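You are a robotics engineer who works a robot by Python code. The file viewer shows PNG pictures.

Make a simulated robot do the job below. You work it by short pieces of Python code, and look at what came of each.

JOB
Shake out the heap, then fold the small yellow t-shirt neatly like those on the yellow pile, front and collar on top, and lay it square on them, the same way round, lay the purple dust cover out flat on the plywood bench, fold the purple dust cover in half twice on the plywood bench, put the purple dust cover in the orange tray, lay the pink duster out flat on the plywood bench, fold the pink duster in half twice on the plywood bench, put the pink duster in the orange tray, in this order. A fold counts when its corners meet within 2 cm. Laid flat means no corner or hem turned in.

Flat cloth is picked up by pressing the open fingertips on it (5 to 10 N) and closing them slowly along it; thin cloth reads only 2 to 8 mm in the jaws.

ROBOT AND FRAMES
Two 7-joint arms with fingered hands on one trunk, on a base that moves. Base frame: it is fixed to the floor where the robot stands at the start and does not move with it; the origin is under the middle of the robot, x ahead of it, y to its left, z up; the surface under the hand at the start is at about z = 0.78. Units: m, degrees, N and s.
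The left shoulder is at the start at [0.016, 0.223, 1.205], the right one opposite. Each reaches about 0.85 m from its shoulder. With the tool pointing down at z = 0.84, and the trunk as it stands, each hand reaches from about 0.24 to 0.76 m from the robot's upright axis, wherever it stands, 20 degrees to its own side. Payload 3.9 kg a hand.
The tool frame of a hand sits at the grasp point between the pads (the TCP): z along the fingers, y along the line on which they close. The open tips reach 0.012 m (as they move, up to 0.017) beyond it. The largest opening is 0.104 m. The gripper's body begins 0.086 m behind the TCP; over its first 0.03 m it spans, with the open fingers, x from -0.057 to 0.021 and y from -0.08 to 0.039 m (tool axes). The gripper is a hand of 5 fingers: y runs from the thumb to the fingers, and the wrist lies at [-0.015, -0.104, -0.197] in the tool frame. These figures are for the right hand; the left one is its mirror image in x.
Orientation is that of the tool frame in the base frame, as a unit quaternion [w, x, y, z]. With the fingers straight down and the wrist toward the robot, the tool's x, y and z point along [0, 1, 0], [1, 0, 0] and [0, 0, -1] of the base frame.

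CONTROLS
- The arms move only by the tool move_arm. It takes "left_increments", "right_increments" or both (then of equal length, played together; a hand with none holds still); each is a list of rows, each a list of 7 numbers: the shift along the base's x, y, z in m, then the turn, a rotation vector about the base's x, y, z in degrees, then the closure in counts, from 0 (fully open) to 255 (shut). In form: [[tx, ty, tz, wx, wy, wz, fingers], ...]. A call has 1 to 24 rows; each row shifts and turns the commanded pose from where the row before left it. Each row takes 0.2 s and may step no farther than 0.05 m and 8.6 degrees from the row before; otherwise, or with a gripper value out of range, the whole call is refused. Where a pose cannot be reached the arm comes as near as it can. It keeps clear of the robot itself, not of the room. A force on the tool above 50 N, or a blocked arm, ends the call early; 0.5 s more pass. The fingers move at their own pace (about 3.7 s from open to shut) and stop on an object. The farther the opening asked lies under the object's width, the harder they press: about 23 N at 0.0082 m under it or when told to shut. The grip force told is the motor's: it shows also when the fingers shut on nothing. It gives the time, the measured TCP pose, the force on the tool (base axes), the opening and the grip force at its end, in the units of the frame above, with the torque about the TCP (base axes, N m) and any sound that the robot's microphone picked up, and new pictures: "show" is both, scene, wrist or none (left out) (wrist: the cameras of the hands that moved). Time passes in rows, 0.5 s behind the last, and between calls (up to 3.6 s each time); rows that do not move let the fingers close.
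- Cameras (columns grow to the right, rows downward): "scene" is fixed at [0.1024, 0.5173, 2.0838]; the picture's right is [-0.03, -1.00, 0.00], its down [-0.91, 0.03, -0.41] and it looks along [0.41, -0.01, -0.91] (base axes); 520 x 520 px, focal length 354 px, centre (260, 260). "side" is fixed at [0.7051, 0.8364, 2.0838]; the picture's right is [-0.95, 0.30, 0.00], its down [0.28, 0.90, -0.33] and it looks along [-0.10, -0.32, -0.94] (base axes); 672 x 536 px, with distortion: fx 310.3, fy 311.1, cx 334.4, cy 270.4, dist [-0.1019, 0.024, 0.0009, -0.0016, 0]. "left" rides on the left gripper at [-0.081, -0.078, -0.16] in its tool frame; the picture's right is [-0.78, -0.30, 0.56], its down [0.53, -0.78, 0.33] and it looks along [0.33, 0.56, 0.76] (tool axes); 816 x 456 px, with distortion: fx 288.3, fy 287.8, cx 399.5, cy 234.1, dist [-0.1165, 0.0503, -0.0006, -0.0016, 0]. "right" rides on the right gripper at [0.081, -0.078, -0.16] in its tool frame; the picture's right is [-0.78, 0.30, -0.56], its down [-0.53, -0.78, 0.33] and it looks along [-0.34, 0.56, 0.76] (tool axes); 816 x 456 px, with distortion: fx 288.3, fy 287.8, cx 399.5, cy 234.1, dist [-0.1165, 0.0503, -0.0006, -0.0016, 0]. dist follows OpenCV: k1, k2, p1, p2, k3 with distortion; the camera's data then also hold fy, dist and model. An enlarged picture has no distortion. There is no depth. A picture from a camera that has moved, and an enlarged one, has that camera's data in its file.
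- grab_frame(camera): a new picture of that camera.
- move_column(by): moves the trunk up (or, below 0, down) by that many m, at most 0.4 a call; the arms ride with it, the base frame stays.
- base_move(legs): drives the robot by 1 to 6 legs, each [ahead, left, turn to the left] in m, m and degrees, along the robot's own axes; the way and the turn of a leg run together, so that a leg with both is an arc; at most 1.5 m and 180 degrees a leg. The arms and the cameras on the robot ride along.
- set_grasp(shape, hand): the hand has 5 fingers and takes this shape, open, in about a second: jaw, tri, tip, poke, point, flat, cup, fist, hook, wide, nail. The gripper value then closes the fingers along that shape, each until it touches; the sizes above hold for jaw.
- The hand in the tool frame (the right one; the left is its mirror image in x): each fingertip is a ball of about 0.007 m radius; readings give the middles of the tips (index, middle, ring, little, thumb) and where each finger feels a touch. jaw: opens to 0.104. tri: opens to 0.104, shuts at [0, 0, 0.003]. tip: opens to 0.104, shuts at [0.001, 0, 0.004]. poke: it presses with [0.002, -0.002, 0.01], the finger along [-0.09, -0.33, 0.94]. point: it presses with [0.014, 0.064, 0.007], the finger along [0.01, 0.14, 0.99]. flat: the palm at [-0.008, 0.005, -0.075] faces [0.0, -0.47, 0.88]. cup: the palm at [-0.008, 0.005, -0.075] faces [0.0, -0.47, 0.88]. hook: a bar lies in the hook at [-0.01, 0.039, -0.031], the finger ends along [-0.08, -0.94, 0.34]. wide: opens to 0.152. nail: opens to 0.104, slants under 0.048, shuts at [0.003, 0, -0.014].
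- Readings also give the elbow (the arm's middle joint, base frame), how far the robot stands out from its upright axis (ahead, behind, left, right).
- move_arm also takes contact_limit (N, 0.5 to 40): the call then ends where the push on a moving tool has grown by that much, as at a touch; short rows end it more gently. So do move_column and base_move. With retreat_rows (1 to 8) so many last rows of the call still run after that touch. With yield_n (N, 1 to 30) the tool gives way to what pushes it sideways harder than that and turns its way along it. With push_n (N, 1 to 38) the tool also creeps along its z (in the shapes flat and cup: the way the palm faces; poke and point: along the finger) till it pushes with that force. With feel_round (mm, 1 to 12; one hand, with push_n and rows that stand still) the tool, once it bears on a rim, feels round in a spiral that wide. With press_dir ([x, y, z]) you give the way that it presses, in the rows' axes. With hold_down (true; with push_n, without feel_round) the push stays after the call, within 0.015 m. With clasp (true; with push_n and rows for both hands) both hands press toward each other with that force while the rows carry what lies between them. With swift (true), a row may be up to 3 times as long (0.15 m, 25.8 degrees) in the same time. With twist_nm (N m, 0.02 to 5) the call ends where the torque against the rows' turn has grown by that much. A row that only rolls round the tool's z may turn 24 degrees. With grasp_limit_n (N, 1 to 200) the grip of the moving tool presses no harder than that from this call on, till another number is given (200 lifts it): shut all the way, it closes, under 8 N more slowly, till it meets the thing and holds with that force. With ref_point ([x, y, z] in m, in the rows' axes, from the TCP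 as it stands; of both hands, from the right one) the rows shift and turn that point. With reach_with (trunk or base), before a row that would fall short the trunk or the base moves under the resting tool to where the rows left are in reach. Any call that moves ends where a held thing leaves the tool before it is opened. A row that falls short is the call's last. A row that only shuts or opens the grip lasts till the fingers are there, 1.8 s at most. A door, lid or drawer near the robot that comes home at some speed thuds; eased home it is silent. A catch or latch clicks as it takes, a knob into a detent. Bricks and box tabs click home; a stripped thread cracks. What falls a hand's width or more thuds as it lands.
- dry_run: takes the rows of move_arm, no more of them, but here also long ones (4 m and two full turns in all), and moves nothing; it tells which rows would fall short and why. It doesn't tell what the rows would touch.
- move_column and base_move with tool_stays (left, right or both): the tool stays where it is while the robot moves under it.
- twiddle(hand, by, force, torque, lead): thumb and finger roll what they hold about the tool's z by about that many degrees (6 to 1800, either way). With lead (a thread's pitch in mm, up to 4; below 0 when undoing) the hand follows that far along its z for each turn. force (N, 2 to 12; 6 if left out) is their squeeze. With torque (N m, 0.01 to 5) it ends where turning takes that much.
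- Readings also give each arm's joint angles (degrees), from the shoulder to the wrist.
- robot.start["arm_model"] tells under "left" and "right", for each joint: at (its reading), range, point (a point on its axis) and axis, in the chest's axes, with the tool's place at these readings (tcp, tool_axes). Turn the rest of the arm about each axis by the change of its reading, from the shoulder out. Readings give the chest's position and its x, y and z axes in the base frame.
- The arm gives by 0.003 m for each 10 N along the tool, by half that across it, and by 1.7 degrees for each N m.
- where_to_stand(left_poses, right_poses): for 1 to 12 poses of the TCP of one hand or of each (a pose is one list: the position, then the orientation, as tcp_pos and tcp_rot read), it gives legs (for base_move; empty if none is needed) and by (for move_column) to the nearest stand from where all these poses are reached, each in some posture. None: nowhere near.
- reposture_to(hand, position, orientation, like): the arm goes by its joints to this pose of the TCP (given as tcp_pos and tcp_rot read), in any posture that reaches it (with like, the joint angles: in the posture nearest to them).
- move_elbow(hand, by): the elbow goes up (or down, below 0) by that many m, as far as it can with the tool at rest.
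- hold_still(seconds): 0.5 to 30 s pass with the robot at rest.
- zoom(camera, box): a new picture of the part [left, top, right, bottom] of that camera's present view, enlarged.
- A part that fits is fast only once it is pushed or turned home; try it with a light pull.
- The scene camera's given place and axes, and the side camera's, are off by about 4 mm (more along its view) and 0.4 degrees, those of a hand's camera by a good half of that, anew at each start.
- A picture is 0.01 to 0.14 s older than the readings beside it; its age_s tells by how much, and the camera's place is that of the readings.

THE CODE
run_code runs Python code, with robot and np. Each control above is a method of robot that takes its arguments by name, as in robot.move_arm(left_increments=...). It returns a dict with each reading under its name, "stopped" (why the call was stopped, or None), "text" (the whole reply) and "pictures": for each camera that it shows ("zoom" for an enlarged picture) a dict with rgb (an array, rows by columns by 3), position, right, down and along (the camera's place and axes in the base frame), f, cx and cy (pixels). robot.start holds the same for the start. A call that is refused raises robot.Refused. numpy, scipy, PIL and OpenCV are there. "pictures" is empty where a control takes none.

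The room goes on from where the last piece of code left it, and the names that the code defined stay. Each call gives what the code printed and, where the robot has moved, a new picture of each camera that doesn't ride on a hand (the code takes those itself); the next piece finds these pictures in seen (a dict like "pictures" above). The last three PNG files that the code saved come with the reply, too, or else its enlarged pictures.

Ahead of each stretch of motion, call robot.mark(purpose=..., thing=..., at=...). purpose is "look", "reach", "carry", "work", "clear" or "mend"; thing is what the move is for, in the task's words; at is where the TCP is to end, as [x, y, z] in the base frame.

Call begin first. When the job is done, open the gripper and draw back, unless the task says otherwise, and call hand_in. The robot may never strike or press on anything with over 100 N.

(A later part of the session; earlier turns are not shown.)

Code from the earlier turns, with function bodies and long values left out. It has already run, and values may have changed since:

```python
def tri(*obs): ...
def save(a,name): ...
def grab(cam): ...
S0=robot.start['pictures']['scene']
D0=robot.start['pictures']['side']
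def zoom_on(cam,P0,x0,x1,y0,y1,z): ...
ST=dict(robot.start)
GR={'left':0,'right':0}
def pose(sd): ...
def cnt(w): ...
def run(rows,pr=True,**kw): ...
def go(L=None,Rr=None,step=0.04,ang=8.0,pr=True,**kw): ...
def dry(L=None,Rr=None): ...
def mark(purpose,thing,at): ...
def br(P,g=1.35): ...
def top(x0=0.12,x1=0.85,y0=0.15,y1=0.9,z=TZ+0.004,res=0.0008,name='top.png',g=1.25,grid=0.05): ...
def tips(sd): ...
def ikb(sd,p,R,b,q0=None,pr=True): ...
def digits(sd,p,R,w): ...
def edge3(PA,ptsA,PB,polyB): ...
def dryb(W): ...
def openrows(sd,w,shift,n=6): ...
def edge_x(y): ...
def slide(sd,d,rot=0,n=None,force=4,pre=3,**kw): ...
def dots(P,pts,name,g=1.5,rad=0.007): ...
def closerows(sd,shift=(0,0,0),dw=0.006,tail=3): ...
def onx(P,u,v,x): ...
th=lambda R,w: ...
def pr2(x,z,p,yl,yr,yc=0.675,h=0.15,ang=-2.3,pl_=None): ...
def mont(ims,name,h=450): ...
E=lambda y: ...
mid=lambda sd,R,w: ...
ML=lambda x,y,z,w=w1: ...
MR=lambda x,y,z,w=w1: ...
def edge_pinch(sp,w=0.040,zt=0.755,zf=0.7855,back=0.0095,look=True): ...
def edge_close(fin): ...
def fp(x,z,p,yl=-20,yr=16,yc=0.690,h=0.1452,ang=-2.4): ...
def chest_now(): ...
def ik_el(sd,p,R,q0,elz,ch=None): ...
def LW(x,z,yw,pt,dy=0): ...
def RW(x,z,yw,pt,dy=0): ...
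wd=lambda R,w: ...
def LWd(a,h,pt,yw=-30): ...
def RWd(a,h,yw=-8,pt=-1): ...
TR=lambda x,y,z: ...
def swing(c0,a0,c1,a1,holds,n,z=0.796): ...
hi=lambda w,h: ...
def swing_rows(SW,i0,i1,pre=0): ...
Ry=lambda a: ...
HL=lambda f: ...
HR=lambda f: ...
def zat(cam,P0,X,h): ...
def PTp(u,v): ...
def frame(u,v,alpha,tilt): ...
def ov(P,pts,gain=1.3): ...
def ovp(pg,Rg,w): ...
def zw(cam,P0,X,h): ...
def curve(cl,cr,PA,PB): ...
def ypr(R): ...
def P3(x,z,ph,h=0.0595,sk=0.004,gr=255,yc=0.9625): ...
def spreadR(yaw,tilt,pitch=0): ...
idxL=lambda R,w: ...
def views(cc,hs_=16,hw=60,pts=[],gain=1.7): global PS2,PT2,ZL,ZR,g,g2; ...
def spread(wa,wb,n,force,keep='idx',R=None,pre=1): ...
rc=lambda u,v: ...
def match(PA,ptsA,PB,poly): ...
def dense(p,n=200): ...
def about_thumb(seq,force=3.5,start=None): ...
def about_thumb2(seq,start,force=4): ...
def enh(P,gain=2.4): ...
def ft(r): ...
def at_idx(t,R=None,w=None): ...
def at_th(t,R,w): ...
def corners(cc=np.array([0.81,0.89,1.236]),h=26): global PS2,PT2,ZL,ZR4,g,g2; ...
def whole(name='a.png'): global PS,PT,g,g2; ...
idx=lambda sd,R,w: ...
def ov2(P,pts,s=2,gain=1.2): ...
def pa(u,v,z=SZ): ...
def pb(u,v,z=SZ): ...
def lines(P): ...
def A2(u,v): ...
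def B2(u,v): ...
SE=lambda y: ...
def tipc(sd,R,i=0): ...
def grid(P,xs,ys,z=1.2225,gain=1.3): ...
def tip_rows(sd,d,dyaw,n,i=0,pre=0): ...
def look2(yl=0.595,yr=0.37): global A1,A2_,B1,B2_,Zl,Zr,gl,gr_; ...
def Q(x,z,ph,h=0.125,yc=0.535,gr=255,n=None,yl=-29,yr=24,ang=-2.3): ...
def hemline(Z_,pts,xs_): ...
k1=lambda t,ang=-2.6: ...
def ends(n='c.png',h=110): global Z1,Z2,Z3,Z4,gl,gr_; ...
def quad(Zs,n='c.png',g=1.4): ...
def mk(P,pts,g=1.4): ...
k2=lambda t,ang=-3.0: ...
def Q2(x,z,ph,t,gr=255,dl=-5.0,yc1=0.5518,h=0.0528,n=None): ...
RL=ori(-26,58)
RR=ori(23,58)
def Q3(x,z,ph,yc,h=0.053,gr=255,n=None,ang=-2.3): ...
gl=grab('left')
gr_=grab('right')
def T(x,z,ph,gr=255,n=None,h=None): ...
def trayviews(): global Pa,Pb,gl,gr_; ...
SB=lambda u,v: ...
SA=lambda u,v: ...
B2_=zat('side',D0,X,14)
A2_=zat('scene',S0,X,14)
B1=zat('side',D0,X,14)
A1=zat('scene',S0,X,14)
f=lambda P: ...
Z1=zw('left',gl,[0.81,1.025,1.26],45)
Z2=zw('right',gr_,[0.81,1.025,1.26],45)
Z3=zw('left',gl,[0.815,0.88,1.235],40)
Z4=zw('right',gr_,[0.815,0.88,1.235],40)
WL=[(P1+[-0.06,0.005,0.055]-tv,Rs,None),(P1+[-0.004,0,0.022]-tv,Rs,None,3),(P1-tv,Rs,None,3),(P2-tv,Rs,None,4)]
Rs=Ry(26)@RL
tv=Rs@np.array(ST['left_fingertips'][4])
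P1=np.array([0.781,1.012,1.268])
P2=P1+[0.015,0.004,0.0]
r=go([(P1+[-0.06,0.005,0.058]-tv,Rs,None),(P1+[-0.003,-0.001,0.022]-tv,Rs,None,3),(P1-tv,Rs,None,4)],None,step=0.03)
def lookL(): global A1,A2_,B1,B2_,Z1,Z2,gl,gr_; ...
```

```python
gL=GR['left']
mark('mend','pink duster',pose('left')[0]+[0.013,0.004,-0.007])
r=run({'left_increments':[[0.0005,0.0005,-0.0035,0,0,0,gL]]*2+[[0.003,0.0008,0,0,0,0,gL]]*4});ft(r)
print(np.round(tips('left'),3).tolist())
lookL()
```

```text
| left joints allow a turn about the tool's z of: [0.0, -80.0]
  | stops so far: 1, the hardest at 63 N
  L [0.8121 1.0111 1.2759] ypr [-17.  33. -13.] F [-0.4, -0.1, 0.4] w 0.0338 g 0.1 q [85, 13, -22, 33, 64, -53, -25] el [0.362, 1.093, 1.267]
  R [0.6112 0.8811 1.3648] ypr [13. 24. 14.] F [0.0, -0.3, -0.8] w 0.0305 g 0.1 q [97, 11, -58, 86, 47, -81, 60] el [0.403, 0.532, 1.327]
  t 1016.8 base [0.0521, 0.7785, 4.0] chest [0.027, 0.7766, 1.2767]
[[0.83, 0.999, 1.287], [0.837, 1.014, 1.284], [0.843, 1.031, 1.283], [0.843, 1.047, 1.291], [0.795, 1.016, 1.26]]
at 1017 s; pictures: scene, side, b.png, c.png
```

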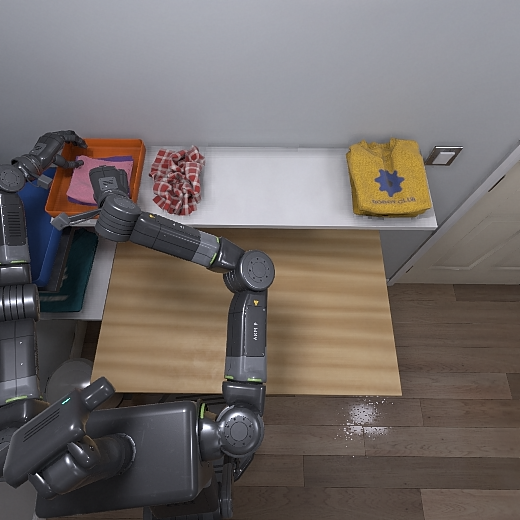

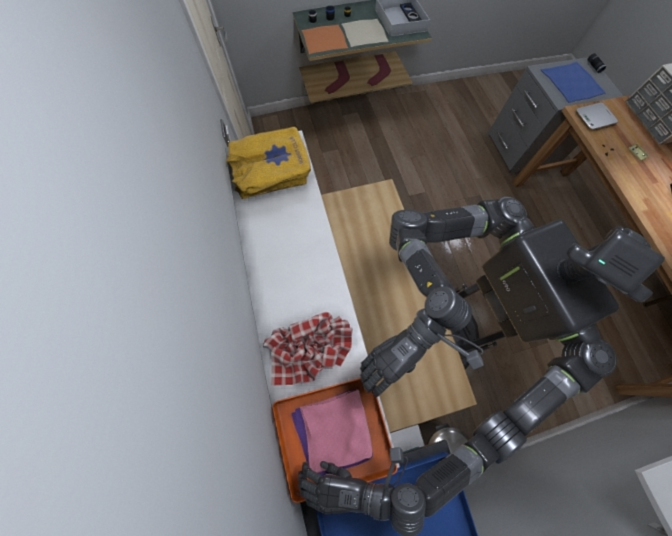

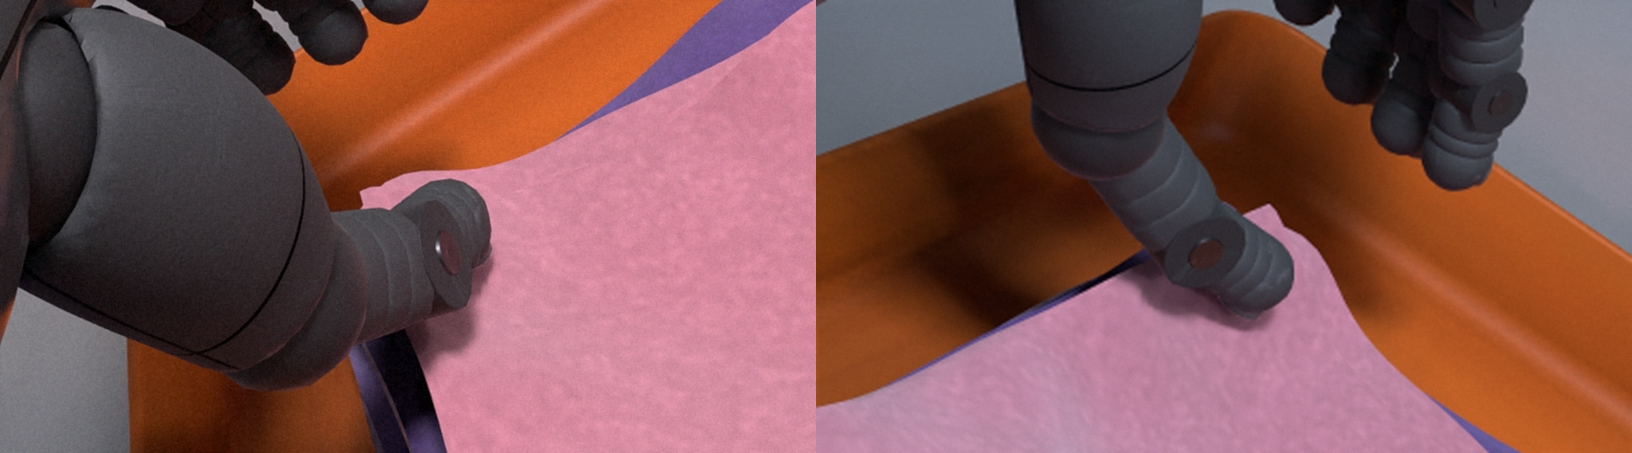

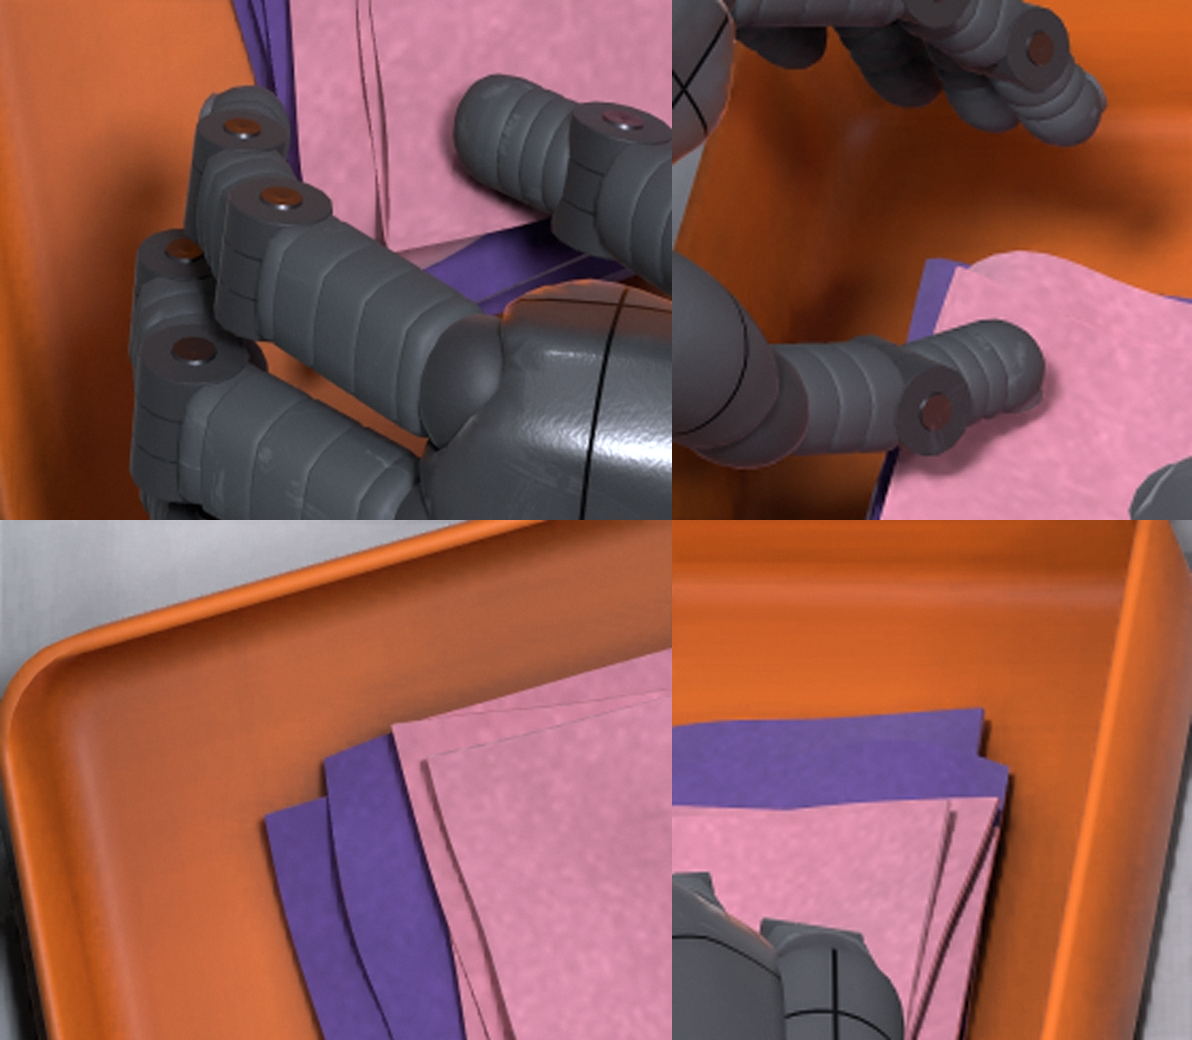

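```python
mark('clear','pink duster',pose('left')[0]+[-0.13,0.02,0.09])
r=run({'left_increments':[[0.0005,0.0005,0.004,0,0,0,gL]]*3+[[0,0,0.012,0,0,0,gL],[-0.012,0.002,0.02,0,0,0,gL],[-0.035,0.006,0.022,0,0,0,gL],[-0.04,0.006,0.014,0,0,0,gL],[-0.04,0.006,0.008,0,0,0,gL]]})
lookL()
save(br(zoom_on('side',D0,0.64,0.88,0.85,1.08,1.25),1.3),'a.png')
```

```text
| left joints allow a turn about the tool's z of: [60.0, -130.0]
  | stops so far: 1, the hardest at 63 N
  L [0.6869 1.0323 1.3632] ypr [-16.  33. -13.] F [-0.4, -0.3, 0.1] w 0.0338 g 0.0 q [78, 29, -22, 75, 63, -71, 3] el [0.321, 1.175, 1.236]
  R [0.6122 0.881  1.3644] ypr [13. 24. 15.] F [0.2, 0.0, -0.5] w 0.0305 g 0.0 q [97, 12, -58, 86, 47, -81, 60] el [0.403, 0.531, 1.328]
  t 1019.1 base [0.052, 0.7784, 4.0] chest [0.0269, 0.7769, 1.2794]
at 1019 s; pictures: scene, side, b.png, c.png, a.png
```

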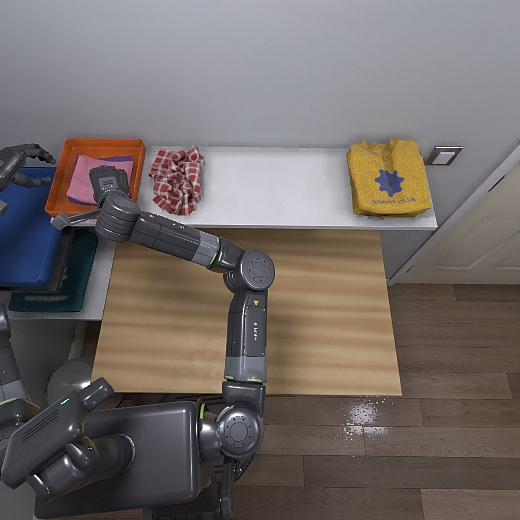

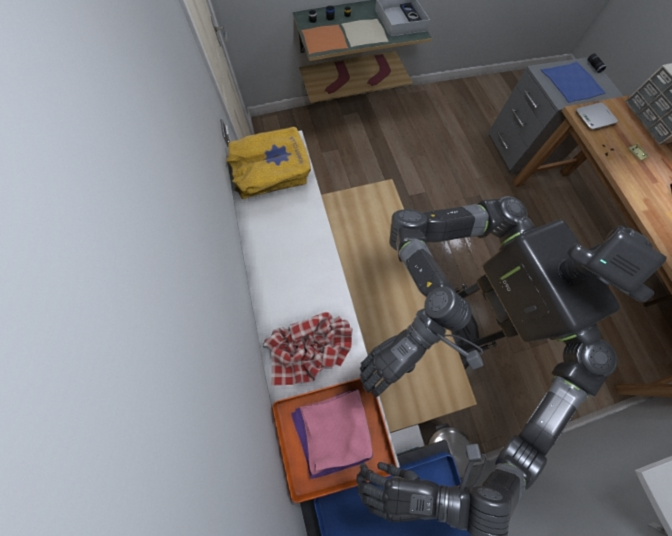

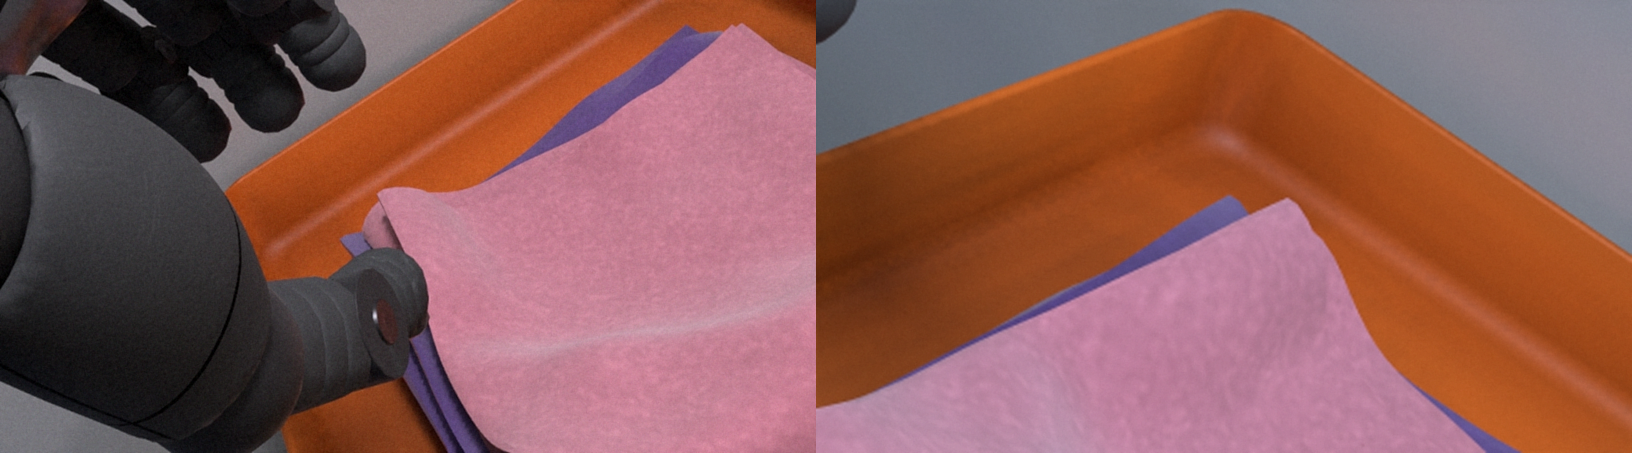

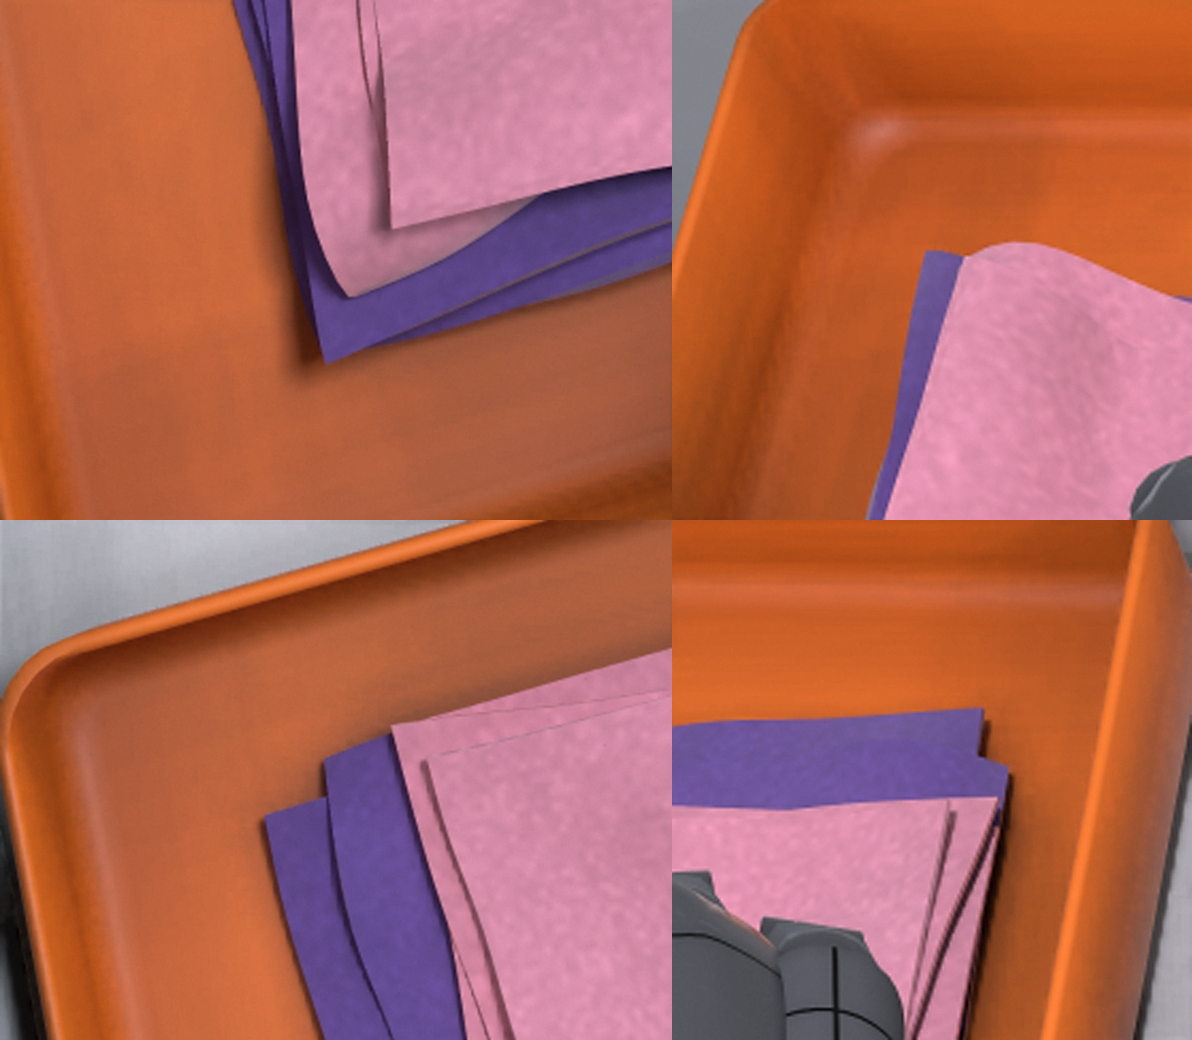

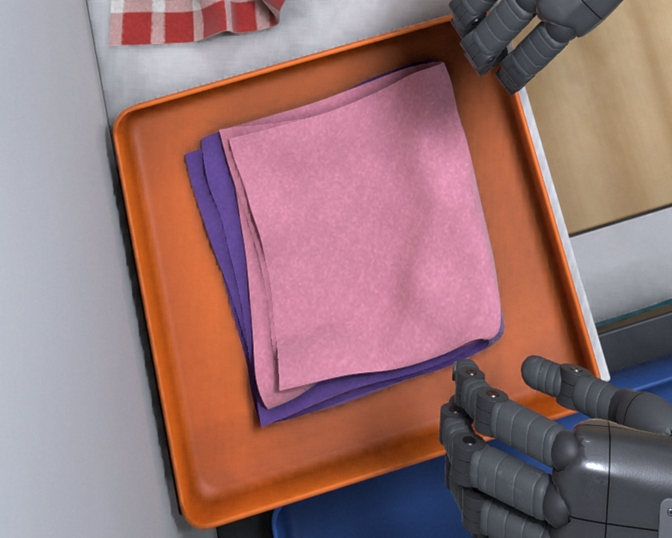

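```python
t_=tri((B2_,392,229),(A2_,964-672,257));l_=tri((B2_,350,296),(A2_,961-672,265))
t3=tri((B2_,392,229),(A2_,964-672,257),(Z2,1288-816,197),(Z1,379,193));l3=tri((B2_,350,296),(A2_,961-672,265),(Z1,364,226))
print(t_,l_,(t_[0]-l_[0]).round(4));print(t3,l3,(t3[0]-l3[0]).round(4))
Py=zoom_on('scene',S0,0.56,0.88,-0.02,0.32,1.26);Pz=zoom_on('side',D0,0.56,0.88,-0.02,0.32,1.26)
mont([br(Py,1.1),br(Pz,1.2)],'a.png',h=540)
Sx=grab('scene');mont([S0['rgb'],Sx['rgb']],'b.png',h=640)
```

```text
(array([0.8105, 1.0212, 1.2692]), [0.0026, 0.0026]) (array([0.8217, 1.0313, 1.254 ]), [0.0031, 0.0031]) [-0.0113 -0.01    0.0152]
(array([0.8124, 1.0237, 1.266 ]), [0.0028, 0.0035, 0.0013, 0.0035]) (array([0.8237, 1.0344, 1.2503]), [0.0028, 0.0045, 0.0032]) [-0.0112 -0.0107  0.0157]
at 1019 s; pictures: a.png, b.png
```

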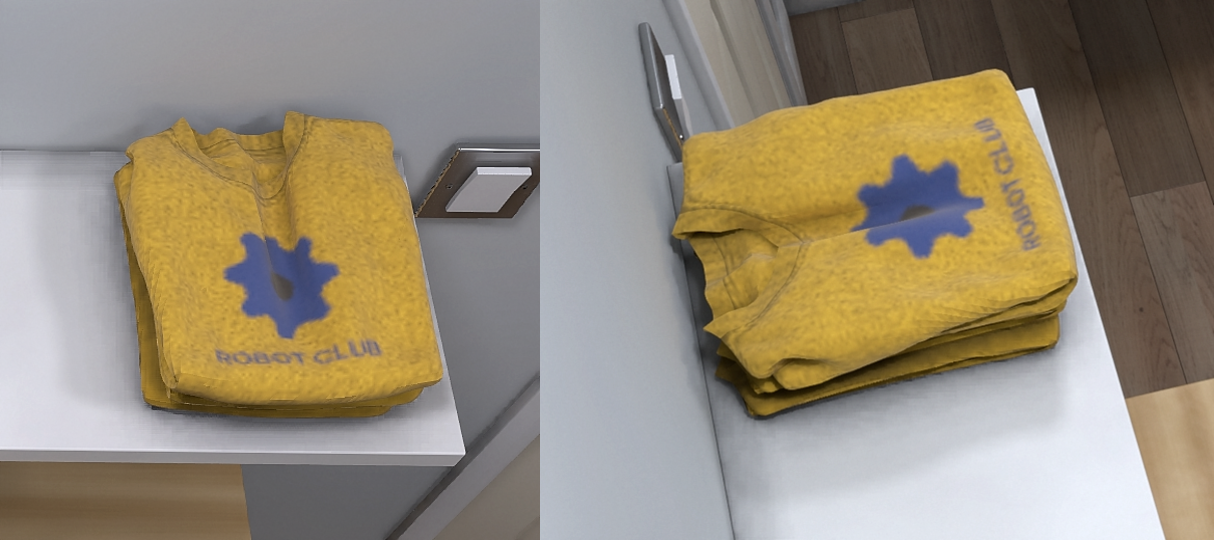

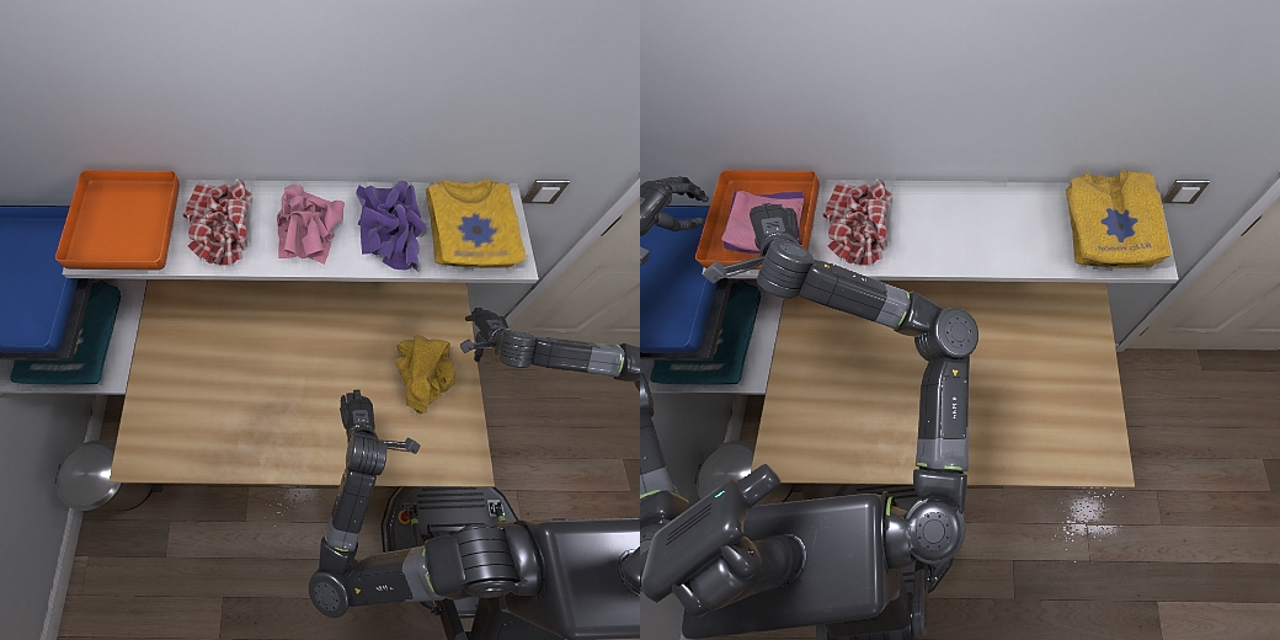

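```python
pl_,Rl_=pose('left');pr_,Rr_=pose('right')
WL=[([0.58,1.03,1.385],Ry(18)@RL,cnt(0.06),4),([0.47,1.02,1.37],Ry(10)@RL,0,8)]
WR=[([0.55,0.81,1.385],Ry(26)@RR,cnt(0.057),4),([0.47,0.68,1.37],Ry(12)@RR,0,8)]
dry([w[:3] for w in WL],[w[:3] for w in WR])
mark('clear','pink duster',WL[-1][0])
r=go(WL,WR)
Pt=top(0.60,0.92,0.82,1.12,z=1.245,res=0.0005,name='a.png',g=1.1)
save(br(zoom_on('side',D0,0.62,0.89,0.84,1.09,1.24),1.2),'b.png')
```

```text
every row is in reach
  | left joints allow a turn about the tool's z of: [200.0, -130.0]
  | right joints allow a turn about the tool's z of: [90.0, -240.0]
  | stops so far: 1, the hardest at 63 N
  L [0.4698 1.0201 1.3713] ypr [-20.  49.  -7.] F [-0.3, 0.0, 0.2] w 0.103 g 0.0 q [51, 48, 0, 130, 66, -72, 25] el [0.2099, 1.258, 1.157]
  R [0.4707 0.6806 1.3695] ypr [18. 47.  7.] F [0.4, -0.2, -1.0] w 0.0984 g 0.0 q [86, 53, -43, 141, 46, -82, 65] el [0.307, 0.319, 1.277]
  t 1022.8 base [0.0521, 0.7785, 4.0] chest [0.0244, 0.776, 1.2784]
at 1023 s; pictures: scene, side, a.png, b.png
```

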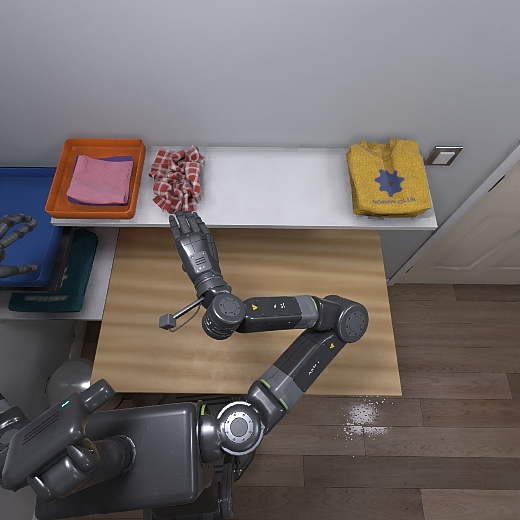

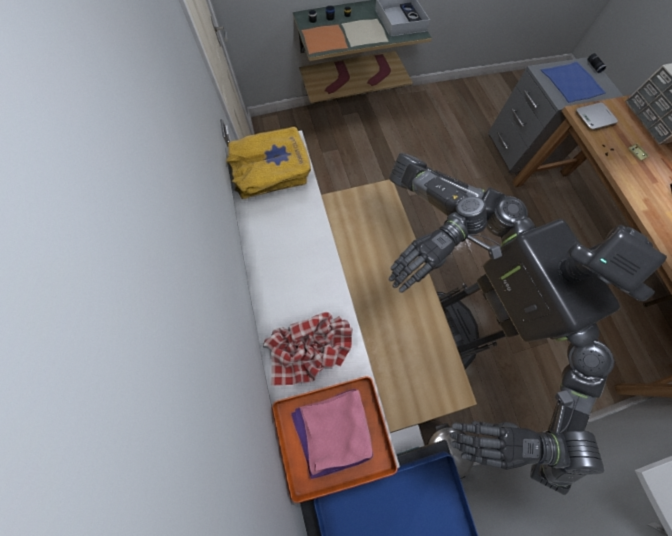

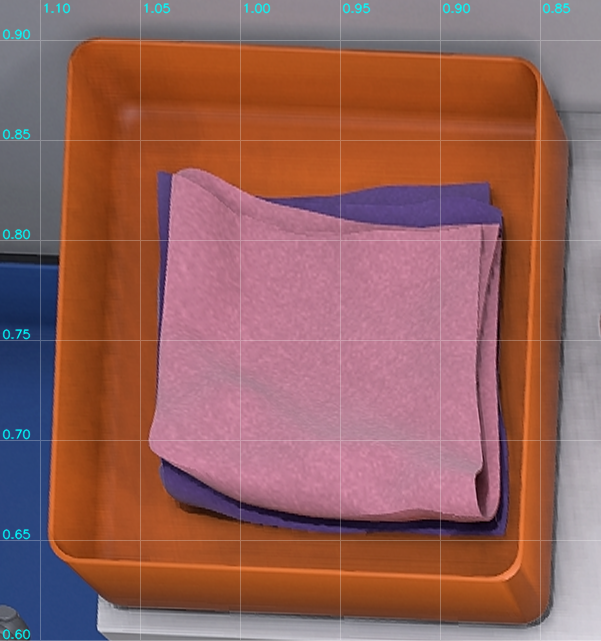

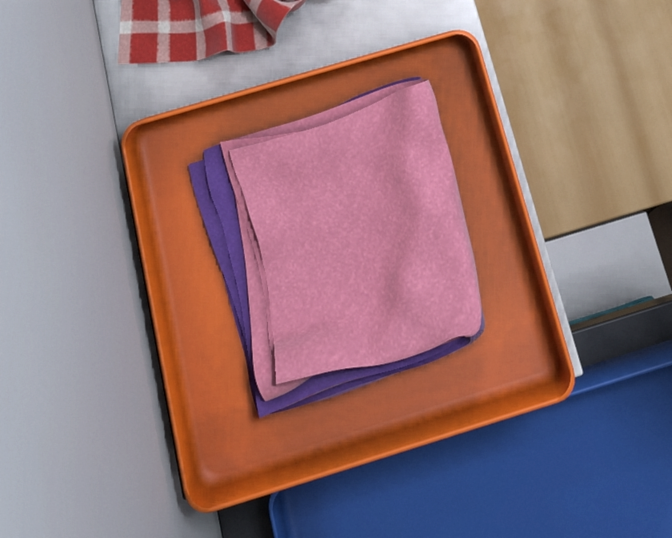

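Request:
hand_in()

```text
Handed in.
```

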